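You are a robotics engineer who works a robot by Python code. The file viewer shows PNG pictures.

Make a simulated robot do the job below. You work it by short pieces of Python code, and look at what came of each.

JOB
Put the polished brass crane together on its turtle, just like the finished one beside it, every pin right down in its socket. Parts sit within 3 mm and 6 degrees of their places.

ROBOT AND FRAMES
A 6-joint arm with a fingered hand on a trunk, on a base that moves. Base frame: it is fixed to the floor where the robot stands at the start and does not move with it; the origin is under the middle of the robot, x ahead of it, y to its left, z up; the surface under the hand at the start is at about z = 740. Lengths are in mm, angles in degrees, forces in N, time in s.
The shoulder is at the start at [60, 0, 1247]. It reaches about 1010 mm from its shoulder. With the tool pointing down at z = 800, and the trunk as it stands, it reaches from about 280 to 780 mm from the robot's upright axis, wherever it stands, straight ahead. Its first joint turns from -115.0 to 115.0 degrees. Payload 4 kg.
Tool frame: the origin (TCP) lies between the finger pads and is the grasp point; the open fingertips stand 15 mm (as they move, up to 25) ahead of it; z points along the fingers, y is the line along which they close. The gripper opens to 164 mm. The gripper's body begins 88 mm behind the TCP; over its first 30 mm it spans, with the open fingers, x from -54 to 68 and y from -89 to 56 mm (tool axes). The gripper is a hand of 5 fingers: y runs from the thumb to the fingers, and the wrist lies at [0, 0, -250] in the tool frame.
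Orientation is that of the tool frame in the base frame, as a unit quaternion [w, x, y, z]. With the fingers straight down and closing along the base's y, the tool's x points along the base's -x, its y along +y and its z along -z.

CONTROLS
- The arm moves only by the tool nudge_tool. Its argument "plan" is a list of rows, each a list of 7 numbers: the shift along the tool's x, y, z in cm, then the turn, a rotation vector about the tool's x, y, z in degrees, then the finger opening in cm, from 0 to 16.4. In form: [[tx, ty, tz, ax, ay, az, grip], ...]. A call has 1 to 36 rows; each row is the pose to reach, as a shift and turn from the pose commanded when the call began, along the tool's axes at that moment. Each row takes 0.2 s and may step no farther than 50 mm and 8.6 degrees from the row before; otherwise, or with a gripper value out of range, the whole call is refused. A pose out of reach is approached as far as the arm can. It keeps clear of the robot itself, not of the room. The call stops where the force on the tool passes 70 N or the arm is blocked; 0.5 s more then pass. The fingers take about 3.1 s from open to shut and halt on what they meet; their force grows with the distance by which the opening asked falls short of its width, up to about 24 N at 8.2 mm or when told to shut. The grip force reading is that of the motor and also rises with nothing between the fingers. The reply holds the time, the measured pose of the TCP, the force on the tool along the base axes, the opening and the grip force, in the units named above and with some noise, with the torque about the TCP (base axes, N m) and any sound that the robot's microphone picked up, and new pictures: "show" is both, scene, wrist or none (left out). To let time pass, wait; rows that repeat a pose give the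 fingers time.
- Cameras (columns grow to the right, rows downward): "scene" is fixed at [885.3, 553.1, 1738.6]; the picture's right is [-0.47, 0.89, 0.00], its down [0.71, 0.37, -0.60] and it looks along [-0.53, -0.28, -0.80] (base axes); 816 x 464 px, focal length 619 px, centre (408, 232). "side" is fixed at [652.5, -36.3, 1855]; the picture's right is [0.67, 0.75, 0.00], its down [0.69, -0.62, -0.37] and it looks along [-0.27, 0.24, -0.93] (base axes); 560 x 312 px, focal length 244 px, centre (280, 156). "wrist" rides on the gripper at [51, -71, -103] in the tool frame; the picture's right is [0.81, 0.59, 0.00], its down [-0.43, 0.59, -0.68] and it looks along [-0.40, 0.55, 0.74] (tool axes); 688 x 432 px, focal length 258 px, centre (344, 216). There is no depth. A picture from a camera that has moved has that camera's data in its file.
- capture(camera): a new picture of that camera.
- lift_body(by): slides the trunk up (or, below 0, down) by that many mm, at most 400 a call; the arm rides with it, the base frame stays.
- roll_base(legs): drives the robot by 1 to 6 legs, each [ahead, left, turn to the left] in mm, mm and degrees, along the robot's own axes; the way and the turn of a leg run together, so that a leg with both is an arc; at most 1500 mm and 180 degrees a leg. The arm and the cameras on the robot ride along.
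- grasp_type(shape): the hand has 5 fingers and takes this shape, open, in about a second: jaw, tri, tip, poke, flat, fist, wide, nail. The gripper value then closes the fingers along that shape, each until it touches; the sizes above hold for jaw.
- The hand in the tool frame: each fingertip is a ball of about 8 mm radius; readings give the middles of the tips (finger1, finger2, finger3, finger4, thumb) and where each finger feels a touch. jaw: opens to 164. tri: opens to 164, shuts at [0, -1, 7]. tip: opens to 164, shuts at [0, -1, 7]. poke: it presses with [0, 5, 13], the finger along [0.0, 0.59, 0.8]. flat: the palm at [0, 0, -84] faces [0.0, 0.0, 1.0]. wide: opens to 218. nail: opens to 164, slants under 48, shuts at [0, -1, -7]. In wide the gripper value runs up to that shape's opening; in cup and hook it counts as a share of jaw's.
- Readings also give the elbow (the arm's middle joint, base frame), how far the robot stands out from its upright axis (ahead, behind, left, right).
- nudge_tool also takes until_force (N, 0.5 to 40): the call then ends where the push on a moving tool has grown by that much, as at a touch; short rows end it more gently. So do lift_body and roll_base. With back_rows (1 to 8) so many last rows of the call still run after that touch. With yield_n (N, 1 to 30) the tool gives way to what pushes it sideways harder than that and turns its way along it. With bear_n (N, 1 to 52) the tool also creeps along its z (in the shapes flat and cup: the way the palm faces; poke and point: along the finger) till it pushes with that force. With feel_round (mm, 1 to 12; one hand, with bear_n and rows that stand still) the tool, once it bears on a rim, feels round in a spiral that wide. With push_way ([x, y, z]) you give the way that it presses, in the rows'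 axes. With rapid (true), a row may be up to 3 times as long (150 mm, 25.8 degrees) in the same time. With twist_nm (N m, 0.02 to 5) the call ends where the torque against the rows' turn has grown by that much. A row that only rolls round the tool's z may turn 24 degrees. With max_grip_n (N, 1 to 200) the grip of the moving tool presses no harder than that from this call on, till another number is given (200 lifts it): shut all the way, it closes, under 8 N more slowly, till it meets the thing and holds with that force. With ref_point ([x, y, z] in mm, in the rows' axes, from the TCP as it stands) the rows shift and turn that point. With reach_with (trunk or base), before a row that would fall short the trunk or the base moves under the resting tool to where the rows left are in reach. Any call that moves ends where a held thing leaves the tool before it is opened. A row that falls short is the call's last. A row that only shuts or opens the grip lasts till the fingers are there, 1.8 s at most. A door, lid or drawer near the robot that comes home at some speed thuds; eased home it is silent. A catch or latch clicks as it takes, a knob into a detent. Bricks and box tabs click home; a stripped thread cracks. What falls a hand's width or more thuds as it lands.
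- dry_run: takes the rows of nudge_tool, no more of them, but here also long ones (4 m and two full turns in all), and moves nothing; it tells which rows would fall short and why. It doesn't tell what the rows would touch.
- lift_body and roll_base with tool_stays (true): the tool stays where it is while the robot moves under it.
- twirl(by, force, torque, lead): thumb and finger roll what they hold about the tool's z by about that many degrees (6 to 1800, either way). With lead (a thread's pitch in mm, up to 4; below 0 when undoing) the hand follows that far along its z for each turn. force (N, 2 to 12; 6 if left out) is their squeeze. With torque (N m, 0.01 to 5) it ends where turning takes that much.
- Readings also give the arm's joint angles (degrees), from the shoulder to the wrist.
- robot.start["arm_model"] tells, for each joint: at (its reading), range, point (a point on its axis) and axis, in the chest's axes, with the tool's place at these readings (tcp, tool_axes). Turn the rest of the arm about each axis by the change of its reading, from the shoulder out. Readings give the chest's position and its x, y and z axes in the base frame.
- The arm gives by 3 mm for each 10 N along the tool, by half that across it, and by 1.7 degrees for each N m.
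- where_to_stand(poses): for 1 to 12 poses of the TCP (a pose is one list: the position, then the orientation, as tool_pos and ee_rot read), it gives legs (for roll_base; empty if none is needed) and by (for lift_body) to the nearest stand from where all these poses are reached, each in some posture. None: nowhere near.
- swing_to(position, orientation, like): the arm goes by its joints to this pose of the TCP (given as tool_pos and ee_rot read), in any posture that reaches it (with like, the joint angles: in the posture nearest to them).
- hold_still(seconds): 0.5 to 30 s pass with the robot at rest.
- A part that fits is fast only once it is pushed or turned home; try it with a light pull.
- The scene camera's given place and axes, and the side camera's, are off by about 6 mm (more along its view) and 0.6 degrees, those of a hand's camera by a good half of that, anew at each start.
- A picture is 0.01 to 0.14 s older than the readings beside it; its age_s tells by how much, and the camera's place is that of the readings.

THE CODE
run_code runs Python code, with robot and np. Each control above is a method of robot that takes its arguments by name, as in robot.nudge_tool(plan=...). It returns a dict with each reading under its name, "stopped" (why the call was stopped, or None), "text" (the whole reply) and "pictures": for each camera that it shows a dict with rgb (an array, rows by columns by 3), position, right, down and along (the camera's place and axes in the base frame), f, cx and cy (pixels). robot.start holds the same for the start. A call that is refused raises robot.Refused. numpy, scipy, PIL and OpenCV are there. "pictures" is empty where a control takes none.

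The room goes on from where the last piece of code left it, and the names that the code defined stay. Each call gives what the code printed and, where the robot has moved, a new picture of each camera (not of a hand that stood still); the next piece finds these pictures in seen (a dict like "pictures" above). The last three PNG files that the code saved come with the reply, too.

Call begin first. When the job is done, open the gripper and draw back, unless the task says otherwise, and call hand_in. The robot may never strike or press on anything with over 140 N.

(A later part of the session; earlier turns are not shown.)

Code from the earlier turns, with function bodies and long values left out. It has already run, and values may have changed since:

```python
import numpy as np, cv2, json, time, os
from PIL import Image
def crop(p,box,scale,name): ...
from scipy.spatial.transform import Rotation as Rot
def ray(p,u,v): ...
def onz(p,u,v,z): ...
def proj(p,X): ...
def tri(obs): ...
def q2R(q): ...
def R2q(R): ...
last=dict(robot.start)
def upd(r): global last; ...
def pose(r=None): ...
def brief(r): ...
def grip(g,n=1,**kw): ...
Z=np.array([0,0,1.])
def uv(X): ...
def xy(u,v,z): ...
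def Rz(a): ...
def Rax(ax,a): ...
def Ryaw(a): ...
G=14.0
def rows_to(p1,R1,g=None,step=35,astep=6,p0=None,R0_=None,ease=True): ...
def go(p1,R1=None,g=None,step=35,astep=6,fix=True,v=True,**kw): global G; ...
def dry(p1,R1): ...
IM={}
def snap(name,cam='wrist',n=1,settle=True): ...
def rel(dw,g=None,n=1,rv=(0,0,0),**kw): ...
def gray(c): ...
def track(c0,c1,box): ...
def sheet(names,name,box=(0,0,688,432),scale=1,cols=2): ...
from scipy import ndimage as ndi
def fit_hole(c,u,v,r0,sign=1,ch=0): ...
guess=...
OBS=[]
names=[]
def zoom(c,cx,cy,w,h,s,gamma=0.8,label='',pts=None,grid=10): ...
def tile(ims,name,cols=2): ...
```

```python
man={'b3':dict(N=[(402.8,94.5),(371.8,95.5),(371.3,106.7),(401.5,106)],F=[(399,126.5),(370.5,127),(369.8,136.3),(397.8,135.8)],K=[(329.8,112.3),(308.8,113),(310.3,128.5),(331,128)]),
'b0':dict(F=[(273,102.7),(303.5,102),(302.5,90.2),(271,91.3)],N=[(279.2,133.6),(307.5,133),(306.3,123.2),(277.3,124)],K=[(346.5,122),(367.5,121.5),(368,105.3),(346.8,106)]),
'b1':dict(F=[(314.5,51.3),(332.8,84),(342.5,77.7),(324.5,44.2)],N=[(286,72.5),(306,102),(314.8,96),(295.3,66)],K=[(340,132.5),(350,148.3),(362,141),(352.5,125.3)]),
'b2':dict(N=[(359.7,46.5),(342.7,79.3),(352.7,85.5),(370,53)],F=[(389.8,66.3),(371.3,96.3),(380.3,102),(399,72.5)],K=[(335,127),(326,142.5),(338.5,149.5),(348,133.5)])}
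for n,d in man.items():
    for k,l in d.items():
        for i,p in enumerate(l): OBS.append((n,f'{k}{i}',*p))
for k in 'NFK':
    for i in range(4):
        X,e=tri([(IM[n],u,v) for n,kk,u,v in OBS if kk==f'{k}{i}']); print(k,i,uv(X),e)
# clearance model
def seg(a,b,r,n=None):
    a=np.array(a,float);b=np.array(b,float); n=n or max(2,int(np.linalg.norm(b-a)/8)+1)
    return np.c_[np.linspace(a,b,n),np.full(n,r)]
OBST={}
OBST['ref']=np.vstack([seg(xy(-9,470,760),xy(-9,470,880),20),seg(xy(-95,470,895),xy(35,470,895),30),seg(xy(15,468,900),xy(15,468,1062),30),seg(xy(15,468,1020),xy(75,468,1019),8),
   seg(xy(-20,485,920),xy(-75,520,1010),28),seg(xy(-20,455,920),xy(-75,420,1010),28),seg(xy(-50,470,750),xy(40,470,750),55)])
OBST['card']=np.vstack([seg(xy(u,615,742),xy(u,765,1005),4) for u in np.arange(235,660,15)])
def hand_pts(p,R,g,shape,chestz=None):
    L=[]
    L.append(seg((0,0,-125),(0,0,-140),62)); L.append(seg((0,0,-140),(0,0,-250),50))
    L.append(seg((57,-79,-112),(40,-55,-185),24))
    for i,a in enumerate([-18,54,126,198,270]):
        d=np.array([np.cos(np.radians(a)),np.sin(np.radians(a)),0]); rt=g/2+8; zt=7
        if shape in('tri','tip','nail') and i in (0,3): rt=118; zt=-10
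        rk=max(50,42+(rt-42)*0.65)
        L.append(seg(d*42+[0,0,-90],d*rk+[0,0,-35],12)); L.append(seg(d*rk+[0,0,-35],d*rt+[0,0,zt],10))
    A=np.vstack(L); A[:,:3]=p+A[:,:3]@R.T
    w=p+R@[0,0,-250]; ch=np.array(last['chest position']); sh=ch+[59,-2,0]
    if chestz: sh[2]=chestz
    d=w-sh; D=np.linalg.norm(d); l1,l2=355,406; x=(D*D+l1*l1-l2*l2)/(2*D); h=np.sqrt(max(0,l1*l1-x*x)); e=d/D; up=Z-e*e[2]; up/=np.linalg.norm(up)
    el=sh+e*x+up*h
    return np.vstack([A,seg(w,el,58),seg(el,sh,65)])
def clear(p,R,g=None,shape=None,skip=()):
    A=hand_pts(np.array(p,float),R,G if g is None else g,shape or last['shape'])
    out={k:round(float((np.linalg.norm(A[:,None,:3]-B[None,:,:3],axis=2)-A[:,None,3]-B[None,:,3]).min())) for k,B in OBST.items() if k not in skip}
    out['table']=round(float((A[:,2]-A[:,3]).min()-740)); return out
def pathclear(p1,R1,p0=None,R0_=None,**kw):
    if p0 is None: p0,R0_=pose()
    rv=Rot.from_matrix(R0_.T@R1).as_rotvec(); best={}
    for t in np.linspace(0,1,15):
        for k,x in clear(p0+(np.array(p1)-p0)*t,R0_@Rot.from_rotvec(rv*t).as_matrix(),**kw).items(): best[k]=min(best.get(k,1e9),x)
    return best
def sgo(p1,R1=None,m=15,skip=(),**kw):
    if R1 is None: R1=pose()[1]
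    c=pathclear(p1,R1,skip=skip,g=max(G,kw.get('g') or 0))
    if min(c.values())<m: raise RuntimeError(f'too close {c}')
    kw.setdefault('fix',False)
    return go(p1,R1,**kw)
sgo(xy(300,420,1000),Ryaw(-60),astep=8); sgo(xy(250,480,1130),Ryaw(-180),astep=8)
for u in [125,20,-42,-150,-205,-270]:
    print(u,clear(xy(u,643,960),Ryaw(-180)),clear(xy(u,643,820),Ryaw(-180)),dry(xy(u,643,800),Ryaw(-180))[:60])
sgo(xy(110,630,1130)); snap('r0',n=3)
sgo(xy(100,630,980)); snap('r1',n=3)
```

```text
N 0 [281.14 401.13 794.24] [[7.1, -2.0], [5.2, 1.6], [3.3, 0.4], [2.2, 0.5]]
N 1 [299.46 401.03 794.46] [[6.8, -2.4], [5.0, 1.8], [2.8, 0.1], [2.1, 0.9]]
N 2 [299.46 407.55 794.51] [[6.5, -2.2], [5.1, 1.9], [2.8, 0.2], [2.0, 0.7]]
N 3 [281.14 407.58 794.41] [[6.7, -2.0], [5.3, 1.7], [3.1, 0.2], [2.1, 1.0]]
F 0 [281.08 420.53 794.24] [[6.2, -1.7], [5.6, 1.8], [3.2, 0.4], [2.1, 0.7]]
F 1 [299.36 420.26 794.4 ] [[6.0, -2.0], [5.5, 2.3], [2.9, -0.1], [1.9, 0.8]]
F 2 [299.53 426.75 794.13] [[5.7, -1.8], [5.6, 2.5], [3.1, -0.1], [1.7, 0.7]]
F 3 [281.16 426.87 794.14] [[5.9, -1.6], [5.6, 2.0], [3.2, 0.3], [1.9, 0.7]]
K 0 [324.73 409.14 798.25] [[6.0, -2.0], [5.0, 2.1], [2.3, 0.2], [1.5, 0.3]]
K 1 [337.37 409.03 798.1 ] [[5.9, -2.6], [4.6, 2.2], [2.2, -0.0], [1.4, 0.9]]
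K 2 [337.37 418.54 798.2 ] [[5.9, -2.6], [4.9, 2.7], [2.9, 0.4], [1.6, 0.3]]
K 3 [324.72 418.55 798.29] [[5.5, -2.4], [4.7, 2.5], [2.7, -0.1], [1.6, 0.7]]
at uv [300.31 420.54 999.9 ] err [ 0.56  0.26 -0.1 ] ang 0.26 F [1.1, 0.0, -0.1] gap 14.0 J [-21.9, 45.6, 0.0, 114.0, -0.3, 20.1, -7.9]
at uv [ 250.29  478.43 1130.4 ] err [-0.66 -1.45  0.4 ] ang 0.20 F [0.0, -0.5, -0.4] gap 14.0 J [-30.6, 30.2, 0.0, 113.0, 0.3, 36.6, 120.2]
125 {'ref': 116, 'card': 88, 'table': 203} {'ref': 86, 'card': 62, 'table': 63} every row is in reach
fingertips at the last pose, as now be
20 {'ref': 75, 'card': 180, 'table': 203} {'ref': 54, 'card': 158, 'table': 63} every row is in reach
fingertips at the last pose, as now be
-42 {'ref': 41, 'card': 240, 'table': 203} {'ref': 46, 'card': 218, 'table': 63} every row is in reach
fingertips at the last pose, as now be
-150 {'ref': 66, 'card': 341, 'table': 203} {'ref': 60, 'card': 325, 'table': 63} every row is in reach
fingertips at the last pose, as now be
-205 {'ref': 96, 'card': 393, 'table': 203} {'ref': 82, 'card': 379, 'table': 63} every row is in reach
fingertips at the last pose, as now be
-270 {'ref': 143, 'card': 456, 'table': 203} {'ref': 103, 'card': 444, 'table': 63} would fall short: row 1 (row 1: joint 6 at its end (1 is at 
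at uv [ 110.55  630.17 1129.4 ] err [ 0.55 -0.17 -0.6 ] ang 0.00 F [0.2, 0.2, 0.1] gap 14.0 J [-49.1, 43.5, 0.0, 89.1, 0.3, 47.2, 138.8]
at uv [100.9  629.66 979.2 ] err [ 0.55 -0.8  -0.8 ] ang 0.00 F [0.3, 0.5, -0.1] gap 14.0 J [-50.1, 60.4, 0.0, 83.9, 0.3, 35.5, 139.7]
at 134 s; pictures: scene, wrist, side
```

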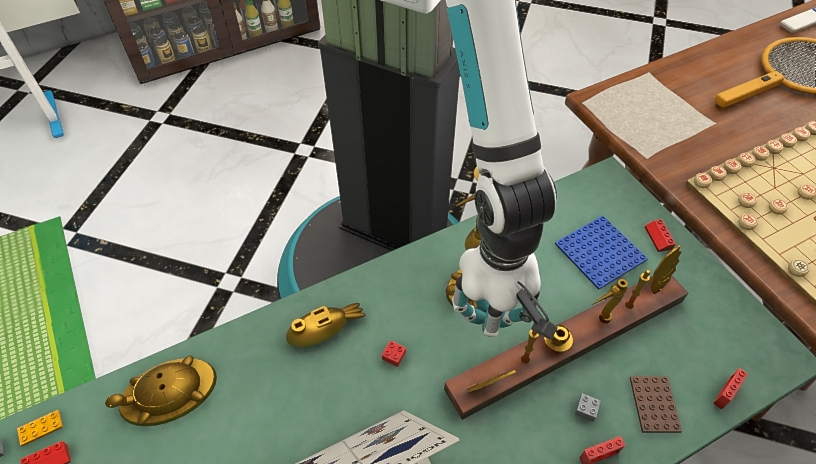

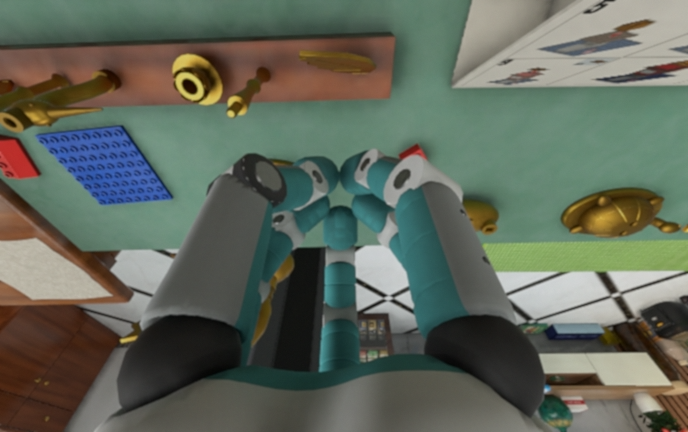

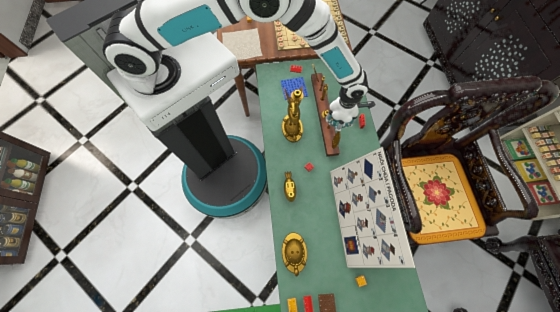

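```python
names=[]
sgo(xy(80,700,980),Ryaw(-180)); G=150; grip(150,2)
for i,(u,v,z,yaw) in enumerate([(90,710,930,-180),(0,710,930,-180),(-70,710,930,-175),(-170,700,940,-170),(-240,680,940,-160)]):
    print(dry(xy(u,v,z),Ryaw(yaw))[:40])
    sgo(xy(u,v,z),Ryaw(yaw)); snap(f'r{i+2}',n=3); names.append(f'r{i+2}')
sheet(names+['r0'],'a.png')
```

```text
at uv [ 80.38 700.33 980.7 ] err [0.5  0.05 0.7 ] ang 0.16 F [0.0, 0.1, -0.7] gap 14.0 J [-52.3, 69.4, 0.0, 64.2, 0.2, 46.2, 142.1]
every row is in reach
fingertips at the 
at uv [ 89.69 711.46 929.7 ] err [ 0.58  1.37 -0.3 ] ang 0.20 F [0.0, -0.6, 0.5] gap 151.5 J [-51.6, 78.1, 0.0, 55.4, 0.3, 46.4, 141.3]
every row is in reach
fingertips at the 
at uv [ -0.4  708.11 929.6 ] err [-1.4  -1.32 -0.4 ] ang 0.46 F [-0.2, 1.1, 0.6] gap 151.5 J [-59.3, 78.2, 0.0, 55.3, -0.4, 46.7, 149.6]
every row is in reach
fingertips at the 
at uv [-70.13 710.55 930.3 ] err [0.21 0.53 0.3 ] ang 0.59 F [0.2, 0.5, 0.0] gap 151.5 J [-65.1, 79.9, 0.0, 51.4, -0.4, 48.6, 150.7]
every row is in reach
fingertips at the 
at uv [-168.73  700.18  939.7 ] err [ 1.15 -0.58 -0.3 ] ang 0.41 F [-0.3, 0.6, -0.1] gap 151.5 J [-73.2, 81.1, 0.0, 47.5, 0.0, 50.9, 153.3]
every row is in reach
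fingertips at the 
at uv [-239.84  681.18  940.6 ] err [0.8  0.88 0.6 ] ang 0.23 F [0.5, 0.1, 0.3] gap 151.5 J [-79.2, 83.2, 0.0, 42.9, -0.3, 53.8, 149.4]
at 148 s; pictures: scene, wrist, side, a.png
```

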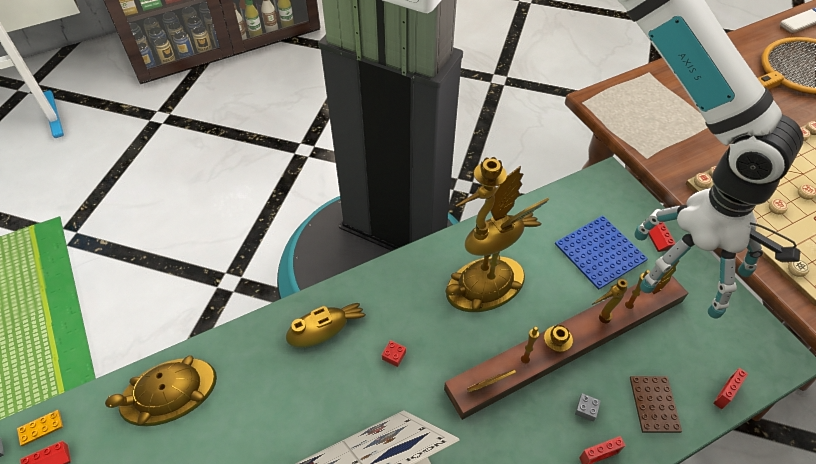

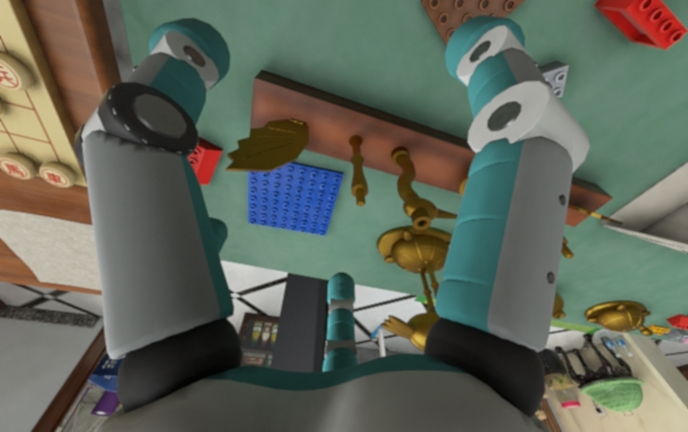

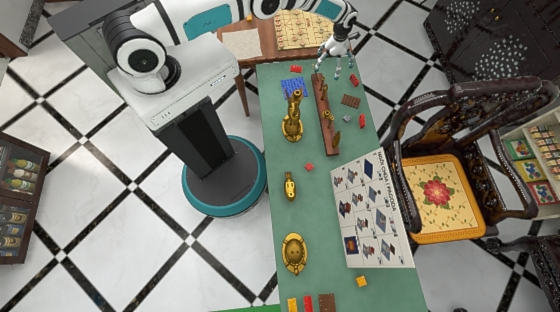

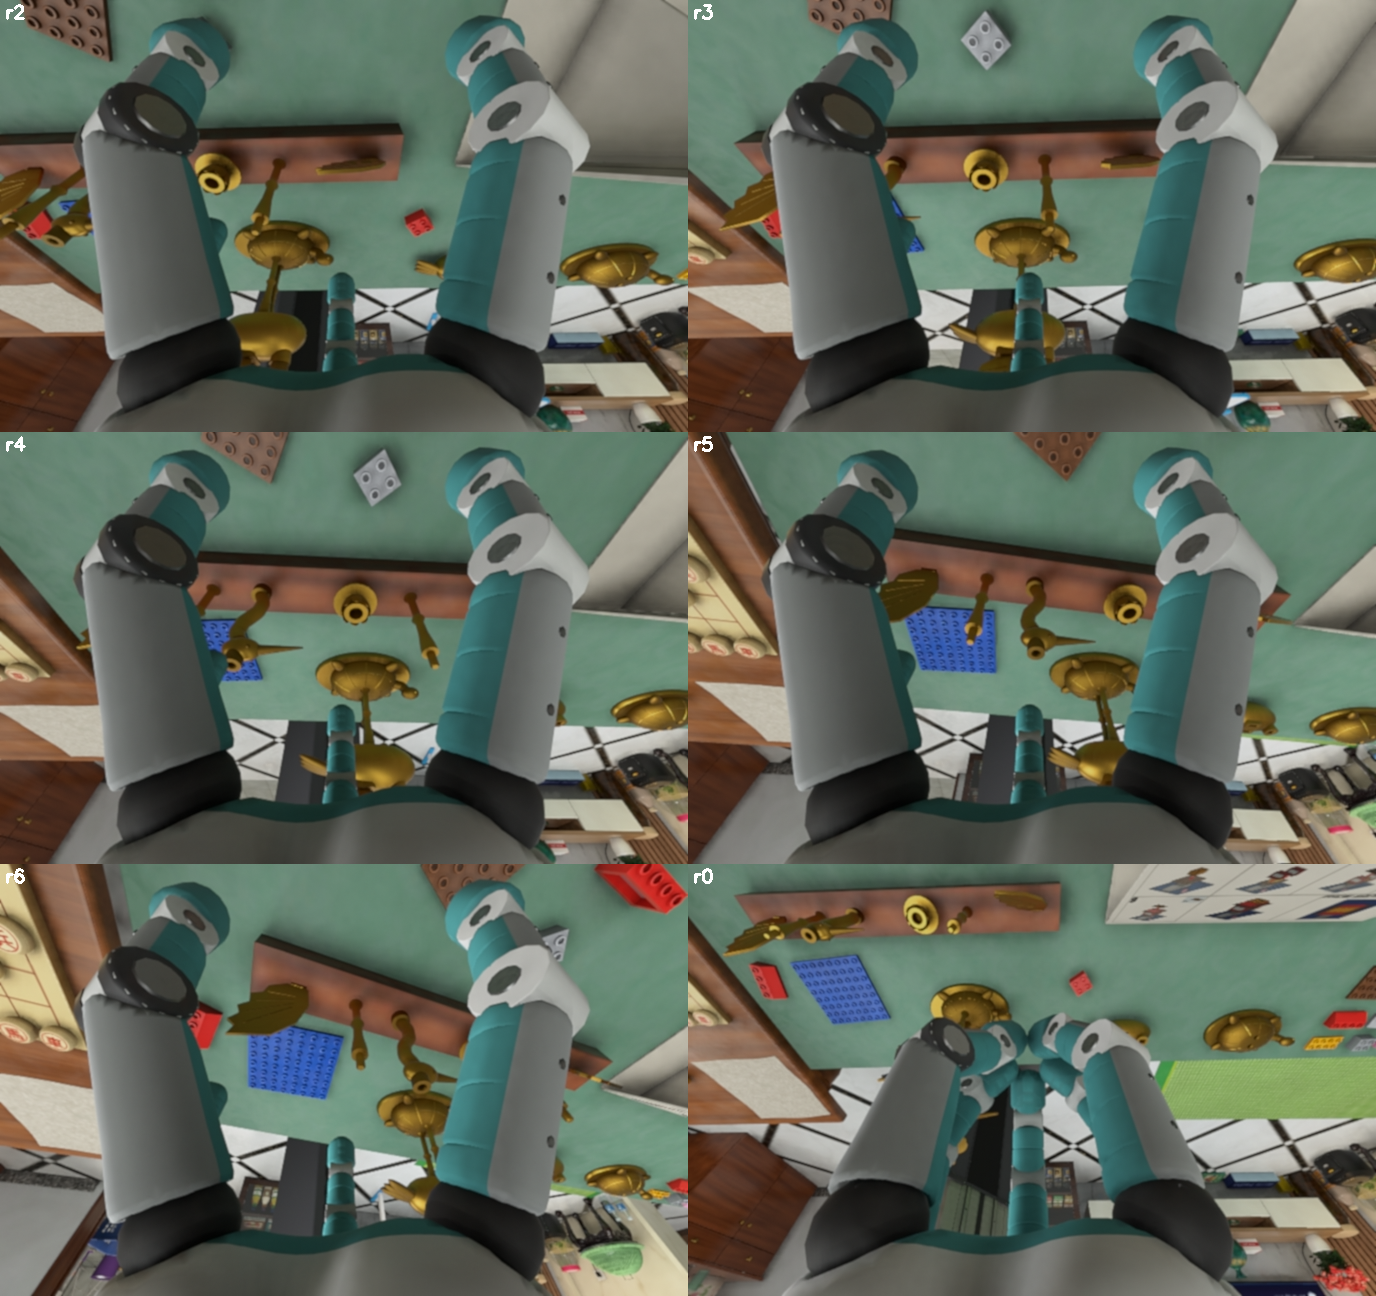

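```python
names=[]
G=60; grip(60,2)
for i,(u,v,z,yaw) in enumerate([(-300,640,930,-90),(-190,640,950,-90),(-230,610,930,-40),(-200,600,930,0)]):
    print(dry(xy(u,v,z),Ryaw(yaw))[:40], pathclear(xy(u,v,z),Ryaw(yaw)))
    sgo(xy(u,v,z),Ryaw(yaw),astep=8); snap(f'r{i+7}',n=3); names.append(f'r{i+7}')
sheet(names,'a.png')
```

```text
every row is in reach
fingertips at the  {'ref': 148, 'card': 413, 'table': 173}
at uv [-298.91  639.48  930.2 ] err [ 0.6  -1.04  0.2 ] ang 0.44 F [0.1, 0.0, 0.3] gap 61.6 J [-85.0, 82.2, 0.0, 46.7, -0.1, 50.6, 85.2]
every row is in reach
fingertips at the  {'ref': 86, 'card': 372, 'table': 173}
at uv [-190.17  639.5   947.5 ] err [-0.42 -0.31 -2.5 ] ang 0.38 F [-0.1, 0.5, 1.4] gap 61.6 J [-76.6, 71.3, 0.0, 66.1, 0.3, 42.7, 76.0]
every row is in reach
fingertips at the  {'ref': 85, 'card': 372, 'table': 173}
at uv [-228.96  610.86  932.2 ] err [1.35 0.11 2.2 ] ang 0.17 F [-0.1, 0.5, -0.5] gap 61.6 J [-80.9, 71.9, 0.0, 68.1, -0.1, 39.8, 30.9]
every row is in reach
fingertips at the  {'ref': 65, 'card': 387, 'table': 173}
at uv [-201.02  601.57  930.3 ] err [0.06 1.87 0.3 ] ang 0.28 F [1.0, -0.5, 0.6] gap 61.6 J [-78.9, 69.5, 0.0, 73.8, 0.0, 36.7, -11.2]
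at 161 s; pictures: scene, wrist, side, a.png
```

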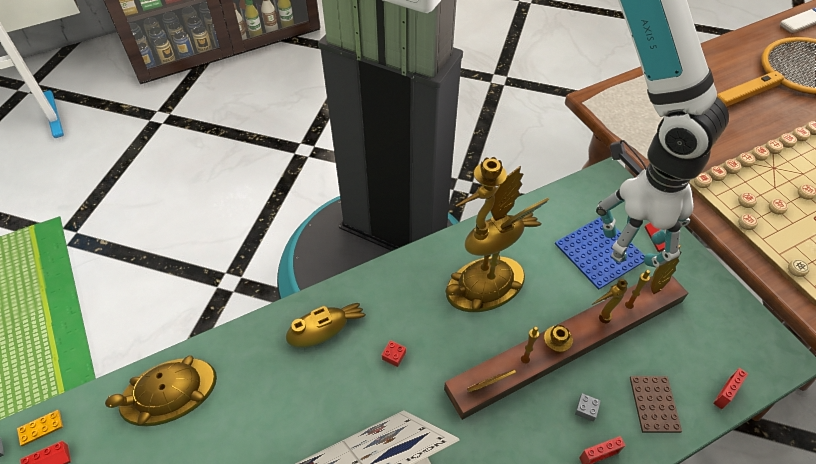

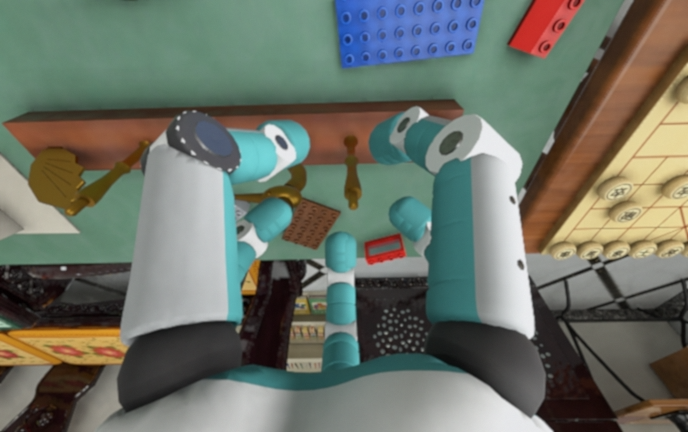

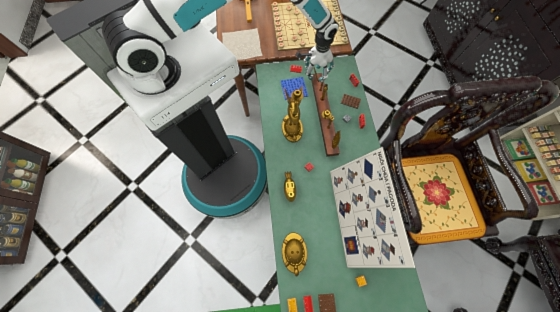

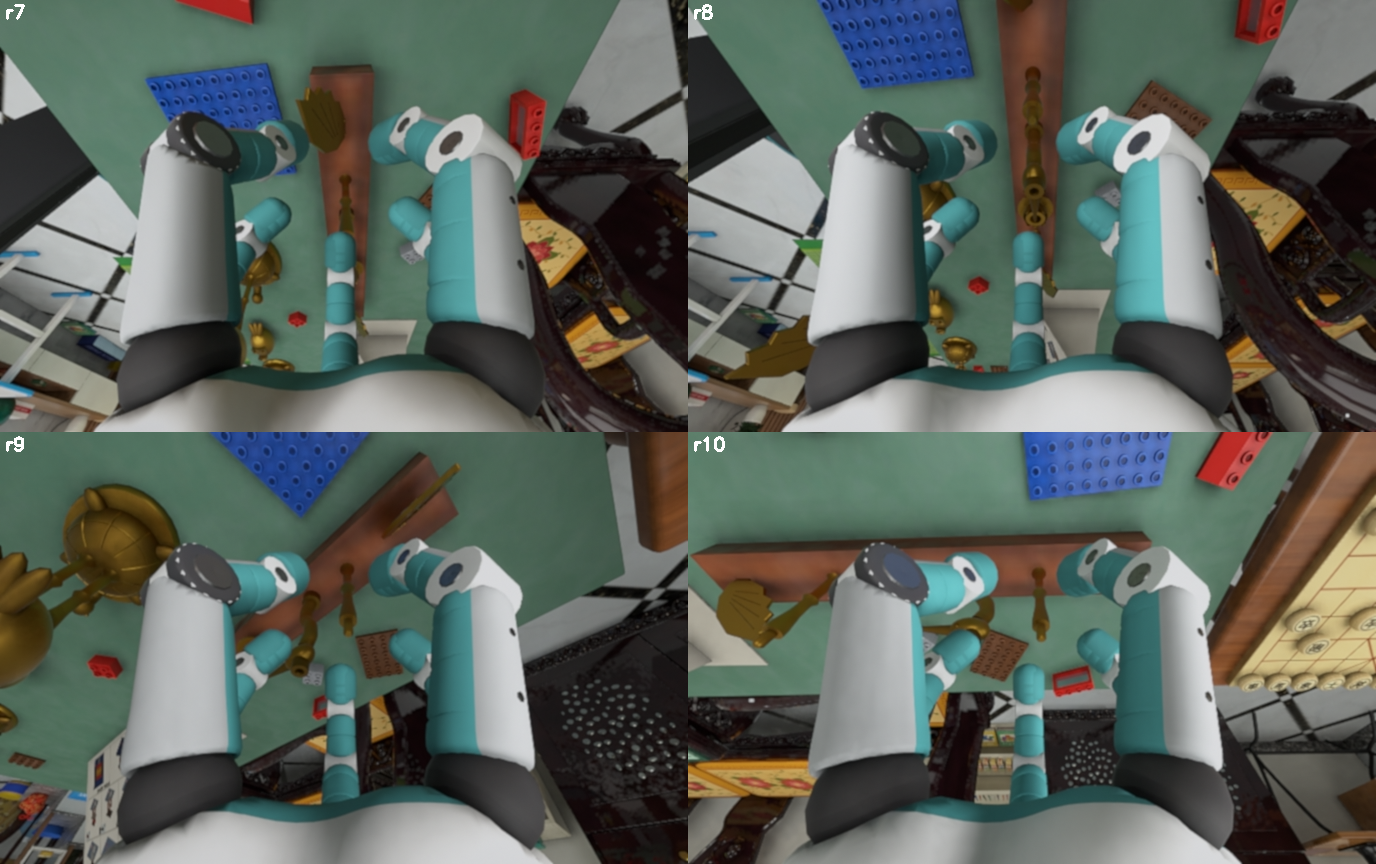

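```python
from scipy.sparse import lil_matrix
sift=cv2.SIFT_create(contrastThreshold=0.015)
FE={}
def feats(n):
    if n not in FE:
        g=cv2.cvtColor(IM[n]['rgb'],cv2.COLOR_RGB2GRAY); g=cv2.resize(g,None,fx=2,fy=2,interpolation=cv2.INTER_CUBIC)
        rgb=cv2.resize(IM[n]['rgb'],None,fx=2,fy=2).astype(int)
        brass=((rgb[...,0]>rgb[...,2]*2)&(rgb[...,1]>rgb[...,0]*0.58)).astype(np.uint8)
        m=(1-cv2.dilate(brass,np.ones((5,5))))*255
        k,d=sift.detectAndCompute(g,m.astype(np.uint8))
        d=np.sqrt(d/d.sum(1,keepdims=True))
        FE[n]=((np.array([x.pt for x in k])+0.25)/2,d,np.array([x.size for x in k])/2)
    return FE[n]
def camR(c):
    M=np.array([c['right'],c['down'],c['along']]).T; u_,s_,vt=np.linalg.svd(M); return u_@vt
def rays(c,pts):
    d=np.c_[(pts[:,0]-c['cx'])/c['f'],(pts[:,1]-c['cy'])/c['f'],np.ones(len(pts))]@camR(c).T
    return d/np.linalg.norm(d,axis=1,keepdims=True)
def match(a,b,tol=0.03):
    pa,da,sa=feats(a);pb,db,sb=feats(b); D=2-2*da@db.T
    ra=rays(IM[a],pa);rb=rays(IM[b],pb); t=IM[b]['position']-IM[a]['position']
    j=D.argmin(1); Ds=np.sort(D,1); ok=(Ds[:,0]<0.55*Ds[:,1])&(D.argmin(0)[j]==np.arange(len(j)))
    out=[]
    for i in np.where(ok)[0]:
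        if np.linalg.norm(pa[i]-pb[j[i]])<2.5 or sa[i]>10: continue
        X,e=tri([(IM[a],*pa[i]),(IM[b],*pb[j[i]])])
        if np.abs(e).max()<7 and -100<X[2]<1200 and (X-IM[a]['position'])@IM[a]['along']>130 and (X-IM[b]['position'])@IM[b]['along']>130: out.append((i,j[i]))
    return out
NAMES=[n for n in IM if n!='tmp']
par={}
def find(x):
    while par.setdefault(x,x)!=x: x=par[x]
    return x
t0=time.time()
for i,a in enumerate(NAMES):
    for b in NAMES[i+1:]:
        if np.linalg.norm(IM[a]['position']-IM[b]['position'])<20: continue
        for p,q in match(a,b): par[find((a,p))]=find((b,q))
tr={}
for x in list(par): tr.setdefault(find(x),[]).append(x)
AUTO=[];k=0
for t in tr.values():
    if len(set(n for n,_ in t))<len(t): continue
    o=[(IM[n],*FE[n][0][i]) for n,i in t]; X,e=tri(o)
    if np.abs(e).max()>8 or np.linalg.norm(X)>4000: continue
    for n,i in t: AUTO.append((n,f'a{k}',*FE[n][0][i]))
    k+=1
print(k,len(AUTO),time.time()-t0,{n:sum(1 for o in AUTO if o[0]==n) for n in NAMES})
```

```text
1261 3020 44.14573669433594 {'t0': 177, 't1': 263, 't2': 51, 't3': 214, 't4': 157, 't5': 160, 't6': 116, 't7': 49, 'b0': 124, 'b1': 154, 'b2': 183, 'b3': 115, 'b4': 48, 'r0': 182, 'r1': 161, 'r2': 121, 'r3': 132, 'r4': 129, 'r5': 127, 'r6': 78, 'r7': 102, 'r8': 97, 'r9': 38, 'r10': 42}
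at 161 s; pictures: none, as the robot has not moved
```

```python
import scipy.sparse as sp, scipy.sparse.linalg as spl
def BA(obs,names,fit_mount=True,mount0=np.zeros(8),iters=15,sp_=0.8,sr=0.12,verbose=True):
    obs=[o for o in obs if o[0] in names]
    cnt={}
    for o in obs: cnt.setdefault(o[1],[]).append(o)
    keys=[k for k,v in cnt.items() if len(v)>=2]; ki={k:i for i,k in enumerate(keys)}; ni={n:i for i,n in enumerate(names)}
    obs=[o for o in obs if o[1] in ki]
    X=np.array([tri([(IM[o[0]],o[2],o[3]) for o in cnt[k]])[0] for k in keys])
    ci=np.array([ni[o[0]] for o in obs]); pi=np.array([ki[o[1]] for o in obs]); px=np.array([o[2:4] for o in obs],float)
    sg=np.array([0.45 if o[1][0]=='a' else 0.35 for o in obs])
    C0=np.array([IM[n]['position'] for n in names]); RC=np.array([camR(IM[n]) for n in names]); TP=np.array([IM[n]['tp'] for n in names])
    m=mount0.copy(); dc=np.zeros((len(names),6))
    def cams(m,dc):
        Rn=Rot.from_rotvec(dc[:,3:],degrees=True).as_matrix()
        C=TP+dc[:,:3]+np.einsum('nij,nj->ni',Rn,C0+RC@m[:3]-TP); R=Rn@RC@Rot.from_rotvec(m[3:6],degrees=True).as_matrix(); return C,R
    def res(m,dc,X):
        C,R=cams(m,dc); q=np.einsum('nji,nj->ni',R[ci],X[pi]-C[ci]); x=q[:,:2]/q[:,2:]
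        x=x*(1+m[7]*(x**2).sum(1,keepdims=True))
        return ((257.6+m[6])*x+[344,216]-px)/sg[:,None]
    N=len(obs); nv=8+6*len(names)+3*len(keys); rows=np.arange(2*N)
    ms=np.array([4,4,4,0.4,0.4,0.4,fit_mount=='all' and 3 or 1e-4,fit_mount=='all' and 0.03 or 1e-6]) if fit_mount else np.full(8,1e-5)
    for it in range(iters):
        r=res(m,dc,X); w=1/np.sqrt(1+(r**2).sum(1)/(4 if it>2 else 50)); w2=np.repeat(w,2)
        I=[];J=[];Vv=[]
        for k in range(8):
            d=m.copy();d[k]+=1e-4; I.append(rows);J.append(np.full(2*N,k));Vv.append(((res(d,dc,X)-r)/1e-4).ravel()*w2)
        for k in range(6):
            d=dc.copy();d[:,k]+=1e-4; I.append(rows);J.append(np.repeat(8+6*ci+k,2));Vv.append(((res(m,d,X)-r)/1e-4).ravel()*w2)
        for k in range(3):
            d=X.copy();d[:,k]+=1e-3; I.append(rows);J.append(np.repeat(8+6*len(names)+3*pi+k,2));Vv.append(((res(m,dc,d)-r)/1e-3).ravel()*w2)
        Jm=sp.csr_matrix((np.concatenate(Vv),(np.concatenate(I),np.concatenate(J))),shape=(2*N,nv))
        pw=np.concatenate([1/ms**2,np.tile([1/sp_**2]*3+[1/sr**2]*3,len(names)),np.full(3*len(keys),1e-5)])
        x0=np.concatenate([m-(mount0 if not fit_mount else 0),dc.ravel(),np.zeros(3*len(keys))])
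        Hh=(Jm.T@Jm+sp.diags(pw)).tocsc(); lu=spl.splu(Hh); dx=lu.solve(-(Jm.T@(r.ravel()*w2)+pw*x0))
        m=m+dx[:8]; dc=dc+dx[8:8+6*len(names)].reshape(-1,6); X=X+dx[8+6*len(names):].reshape(-1,3)
    r=res(m,dc,X)*sg[:,None]; e=np.linalg.norm(r,axis=1)
    if verbose:
        cov=np.array([lu.solve(np.eye(nv,1,-k).ravel())[k] for k in range(8)])
        print('mount',m.round(3).tolist(),'sd',np.sqrt(cov).round(3).tolist(),'med px',np.median(e),'inl',(e<1).mean(),'dc sd',dc.std(0))
    C,R=cams(m,dc); out={}
    for i,n in enumerate(names):
        c=dict(IM[n]); c.update(position=C[i],right=R[i][:,0],down=R[i][:,1],along=R[i][:,2],f=257.6+m[6],dc=dc[i]); out[n]=c
    return m,out,dict(zip(keys,X)),(obs,e)
m_,CB,PT,ee=BA(OBS+AUTO,NAMES,'all')
m_,CB,PT,ee=BA(OBS+AUTO,NAMES,True)
for k in PT:
    if k[0]!='a': print(k,uv(PT[k]))
for n in NAMES: print(n,CB[n]['dc'])
```

```text
mount [2.134, -2.196, -1.418, -0.163, -0.051, 0.295, -0.66, 0.0] sd [0.262, 2.49, 2.696, 0.047, 0.044, 0.047, 0.292, 0.001] med px 0.13741654347146026 inl 0.9298928919182083 dc sd [0.69 0.68 0.81 0.07 0.08 0.06]
mount [2.133, -2.666, -1.791, -0.193, -0.049, 0.295, -0.0, 0.0] sd [0.262, 2.483, 2.683, 0.043, 0.044, 0.047, 0.0, 0.0] med px 0.1387306567091088 inl 0.9298928919182083 dc sd [0.71 0.69 0.81 0.07 0.08 0.06]
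th0 [570.07 389.47 779.84]
th1 [571.27 411.75 779.75]
N0 [279.35 401.04 787.2 ]
N1 [298.48 400.89 787.32]
N2 [298.5  407.7  787.39]
N3 [279.36 407.75 787.34]
F0 [279.35 421.29 787.19]
F1 [298.44 420.99 787.3 ]
F2 [298.64 427.77 787.04]
F3 [279.45 427.91 787.1 ]
K0 [324.93 409.34 791.23]
K1 [338.18 409.22 791.09]
K2 [338.23 419.2  791.15]
K3 [324.95 419.18 791.3 ]
t0 [-0.13 -0.28 -0.79  0.   -0.04  0.01]
t1 [ 0.19  0.8  -0.3  -0.01  0.11  0.04]
t2 [-0.29  0.09 -0.26 -0.03  0.13  0.04]
t3 [ 0.74  1.34 -0.1   0.08  0.05  0.09]
t4 [ 1.03 -0.8  -0.92 -0.2  -0.05 -0.08]
t5 [ 0.19 -0.14  2.87 -0.05 -0.07  0.03]
t6 [ 0.14  0.49 -0.41  0.08 -0.12  0.03]
t7 [-0.26 -0.66  0.28  0.03  0.15 -0.04]
b0 [ 0.18 -1.21  0.4   0.03 -0.01  0.06]
b1 [-0.33  0.31  0.36 -0.   -0.02  0.11]
b2 [-0.04 -0.8   0.23 -0.13 -0.11 -0.04]
b3 [-1.84 -0.13  0.3   0.04  0.13 -0.11]
b4 [-1.63  0.   -0.18  0.1   0.05  0.11]
r0 [ 0.53  0.55  0.26  0.04 -0.09  0.05]
r1 [ 0.89  0.35  0.09 -0.06 -0.06 -0.02]
r2 [ 0.21  0.8  -0.82  0.09 -0.04 -0.01]
r3 [-0.17 -0.39 -1.16  0.07 -0.06 -0.02]
r4 [-0.99  0.93  0.15  0.06  0.1  -0.03]
r5 [ 0.7   0.11  0.36  0.09 -0.04  0.03]
r6 [0.24 1.06 0.06 0.09 0.05 0.02]
r7 [ 0.03 -1.14 -0.27  0.06 -0.02 -0.07]
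r8 [-0.24 -0.18  0.56 -0.06  0.09 -0.06]
r9 [-0.23 -0.44  0.72 -0.02 -0.04 -0.12]
r10 [ 1.11 -0.67 -1.47  0.06 -0.1  -0.05]
at 161 s; pictures: none, as the robot has not moved
```

```python
def Rtilt(yaw,tilt):
    # tilt the fingers toward where the camera looks
    R=Ryaw(yaw); look=R@np.array([-0.588,0.809,0]); return Rax(np.cross(-Z,look),tilt)@R
names=[]
G=100; grip(100,2)
for i,(u,v,z,yaw,tl) in enumerate([(-250,570,960,-45,20),(-260,540,880,-50,30),(-230,470,980,-90,25),(-240,470,1090,-90,10),(-260,540,1000,-90,-25)]):
    R=Rtilt(yaw,tl); print(dry(xy(u,v,z),R)[:60], pathclear(xy(u,v,z),R))
    sgo(xy(u,v,z),R,astep=6,m=25); snap(f'q{i}',n=3); names.append(f'q{i}')
sheet(names,'a.png')
```

```text
every row is in reach
fingertips at the last pose, as now be {'ref': 67, 'card': 377, 'table': 173}
at uv [-251.03  568.39  959.8 ] err [-1.77 -0.73 -0.2 ] ang 0.45 F [0.6, 0.3, 0.2] gap 99.2 J [-92.5, 64.8, 0.0, 81.7, -35.8, 36.0, 77.1]
every row is in reach
fingertips at the last pose, as now be {'ref': 82, 'card': 447, 'table': 100}
at uv [-260.05  539.55  880.3 ] err [-0.3  -0.34  0.3 ] ang 0.22 F [-0.1, 0.5, -0.2] gap 99.3 J [-98.7, 78.3, 0.0, 72.3, -47.6, 42.8, 98.3]
every row is in reach
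fingertips at the last pose, as now be {'ref': 73, 'card': 451, 'table': 101}
at uv [-230.02  471.85  978.6 ] err [ 1.04  1.53 -1.4 ] ang 0.39 F [0.7, -0.2, 0.1] gap 99.3 J [-96.1, 62.0, 0.0, 85.5, -23.0, 51.9, 113.7]
every row is in reach
fingertips at the last pose, as now be {'ref': 74, 'card': 466, 'table': 203}
at uv [-238.08  469.77 1090.9 ] err [ 1.45 -1.29  0.9 ] ang 0.25 F [-0.3, 0.3, 0.3] gap 99.3 J [-92.2, 42.0, 0.0, 99.9, -11.0, 44.8, 100.4]
every row is in reach
fingertips at the last pose, as now be {'ref': 79, 'card': 440, 'table': 219}
at uv [-261.87  540.23 1000.5 ] err [-1.4   1.26  0.5 ] ang 0.15 F [0.4, 0.2, -0.4] gap 99.3 J [-77.2, 55.3, 0.0, 96.0, 53.5, 28.7, 29.4]
at 176 s; pictures: scene, wrist, side, a.png
```

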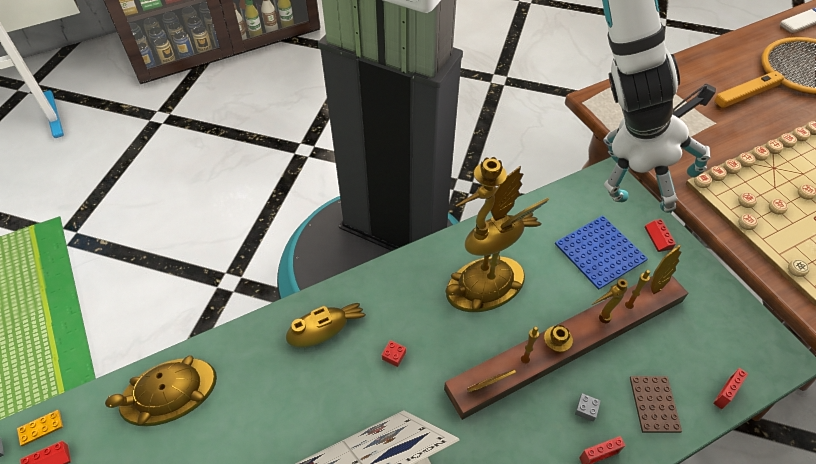

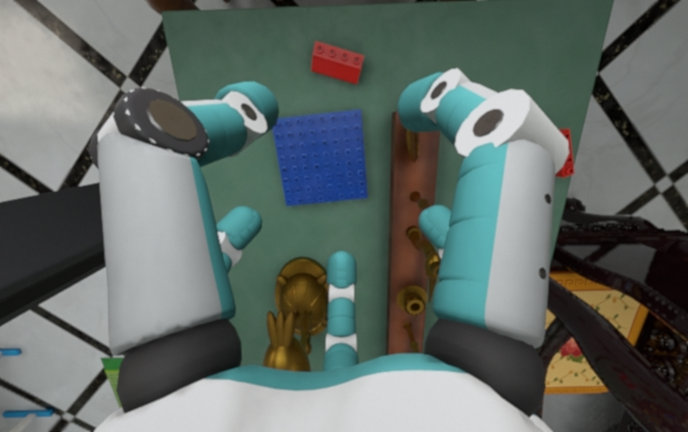

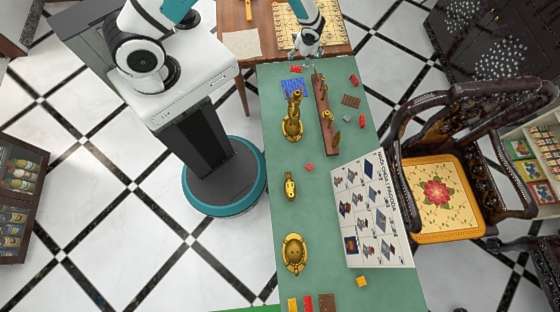

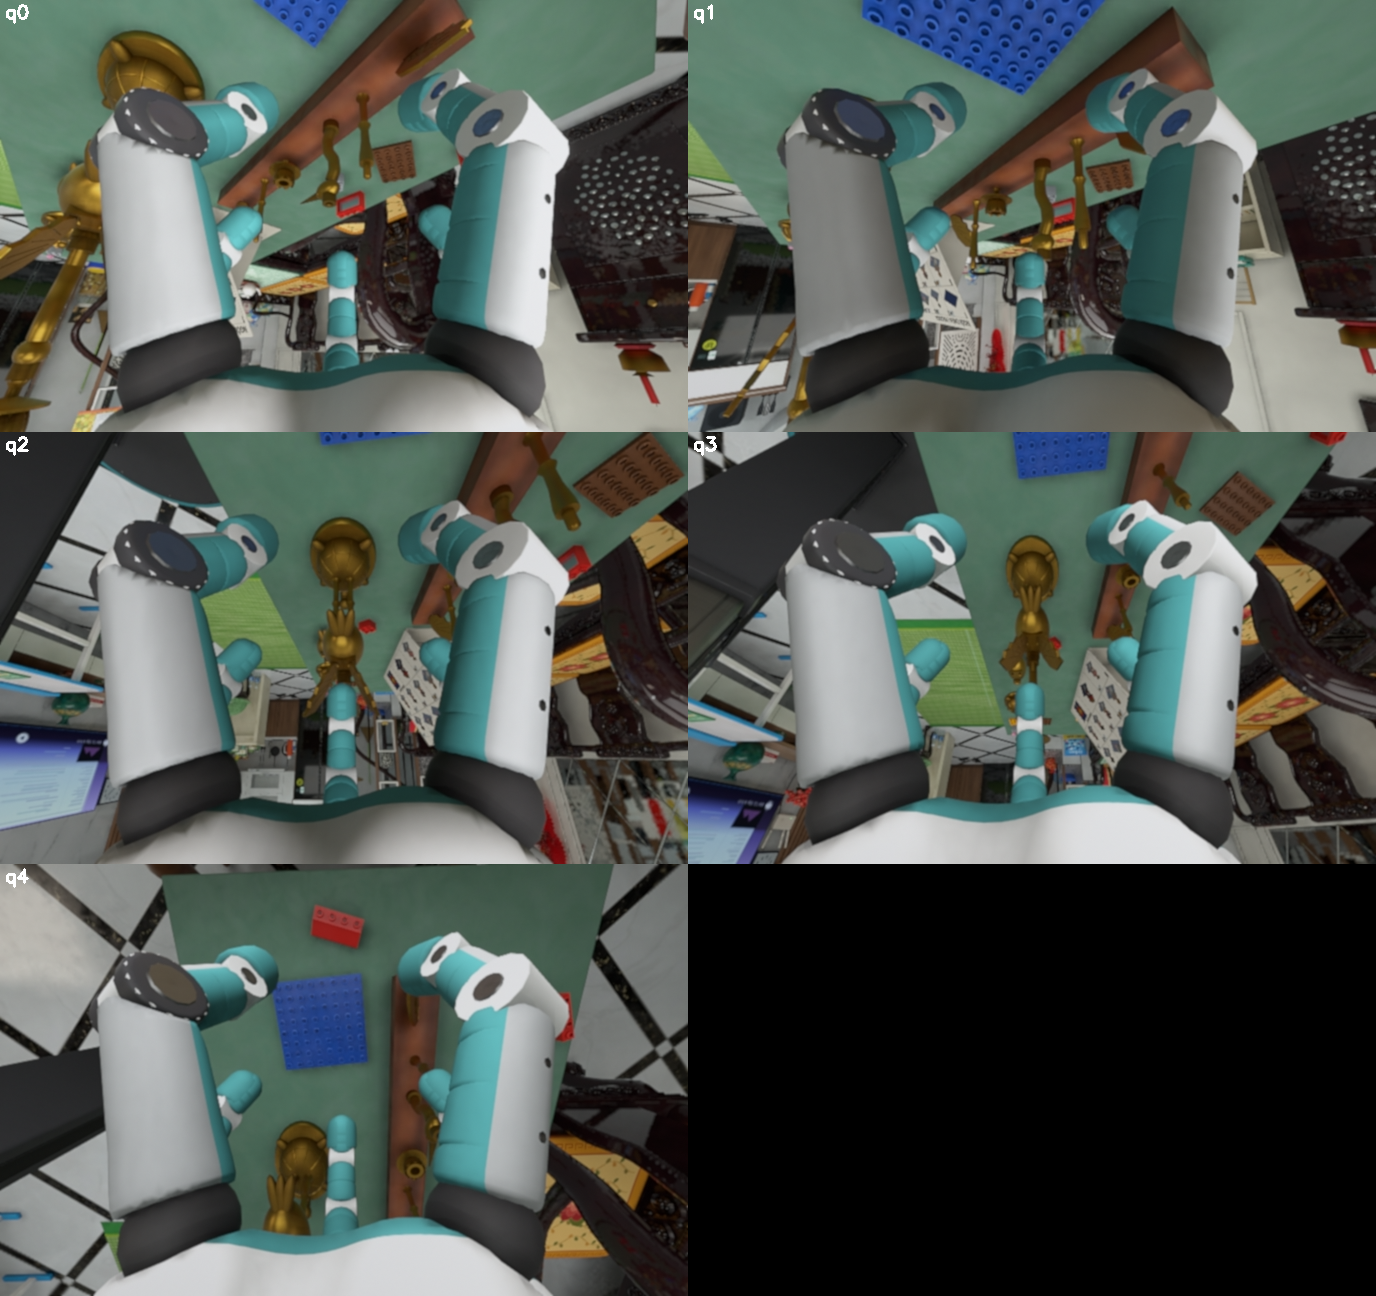

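```python
names=[]
G=164; 
sgo(xy(-230,640,1080),Ryaw(-120),astep=8,m=25,g=164)
i=5
for (u,v,z,yaw,tl,sn) in [(-60,660,1100,-170,5,1),(-10,650,1020,-180,10,1),(80,660,1130,-180,0,0),(170,560,1180,-60,0,0),(220,470,1130,30,0,0),(230,470,1050,90,20,1),(230,470,920,90,30,1),(200,500,880,30,25,1),(150,570,900,10,5,1)]:
    R=Rtilt(yaw,tl); c=pathclear(xy(u,v,z),R); d=dry(xy(u,v,z),R)[:60]; print(d,c)
    if min(c.values())<25 or not d.startswith('every'): print('skip'); continue
    sgo(xy(u,v,z),R,astep=8,m=25)
    if sn: snap(f'q{i}',n=3); names.append(f'q{i}'); i+=1
sheet(names,'a.png')
```

```text
at uv [-228.51  640.8  1080.  ] err [ 1.68 -0.2   0.  ] ang 0.44 F [0.3, 0.4, -0.3] gap 164.0 J [-79.7, 57.9, 0.0, 70.2, 0.0, 51.6, 110.1]
every row is in reach
fingertips at the last pose, as now be {'ref': 58, 'card': 241, 'table': 323}
at uv [ -60.02  659.7  1099.6 ] err [-0.19 -0.24 -0.4 ] ang 0.38 F [-0.9, 0.3, 0.4] gap 164.0 J [-64.8, 54.7, 0.0, 73.4, 0.2, 56.7, 144.4]
every row is in reach
fingertips at the last pose, as now be {'ref': 39, 'card': 180, 'table': 250}
at uv [  -8.97  649.09 1020.4 ] err [ 0.32 -1.33  0.4 ] ang 0.10 F [-0.8, 0.0, 0.2] gap 164.0 J [-60.0, 64.2, 0.0, 68.7, 1.3, 56.9, 149.3]
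every row is in reach
fingertips at the last pose, as now be {'ref': 40, 'card': 141, 'table': 251}
at uv [  79.56  661.83 1129.9 ] err [ 0.69  1.76 -0.1 ] ang 0.26 F [-0.6, -1.2, -0.1] gap 164.0 J [-52.2, 47.2, 0.0, 82.1, 0.0, 50.5, 142.3]
every row is in reach
fingertips at the last pose, as now be {'ref': 83, 'card': 144, 'table': 373}
at uv [ 171.41  557.77 1181.4 ] err [-0.12 -2.64  1.4 ] ang 0.47 F [0.0, -0.4, -0.5] gap 164.0 J [-41.8, 30.6, 0.0, 102.7, 0.2, 46.3, 11.4]
every row is in reach
fingertips at the last pose, as now be {'ref': 89, 'card': 205, 'table': 373}
at uv [ 219.01  469.78 1128.6 ] err [-0.93  0.39 -1.4 ] ang 0.60 F [1.1, 0.0, -0.3] gap 164.0 J [-33.8, 28.6, 0.0, 116.3, -0.3, 35.4, -85.7]
would fall short: row 1 (row 1: joint 6 at its end (1 is at  {'ref': 70, 'card': 193, 'table': 269}
skip
would fall short: row 1 (row 1: joint 6 at its end (1 is at  {'ref': 60, 'card': 133, 'table': 128}
skip
would fall short: row 1 (row 1: joint 6 at its end (1 is at  {'ref': 29, 'card': 100, 'table': 93}
skip
every row is in reach
fingertips at the last pose, as now be {'ref': 31, 'card': 65, 'table': 137}
at uv [149.41 571.32 901.  ] err [0.27 1.42 1.  ] ang 0.45 F [-0.1, -0.3, -0.2] gap 164.0 J [-43.5, 64.8, 0.0, 93.3, 6.9, 17.0, -63.4]
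at 195 s; pictures: scene, wrist, side, a.png
```

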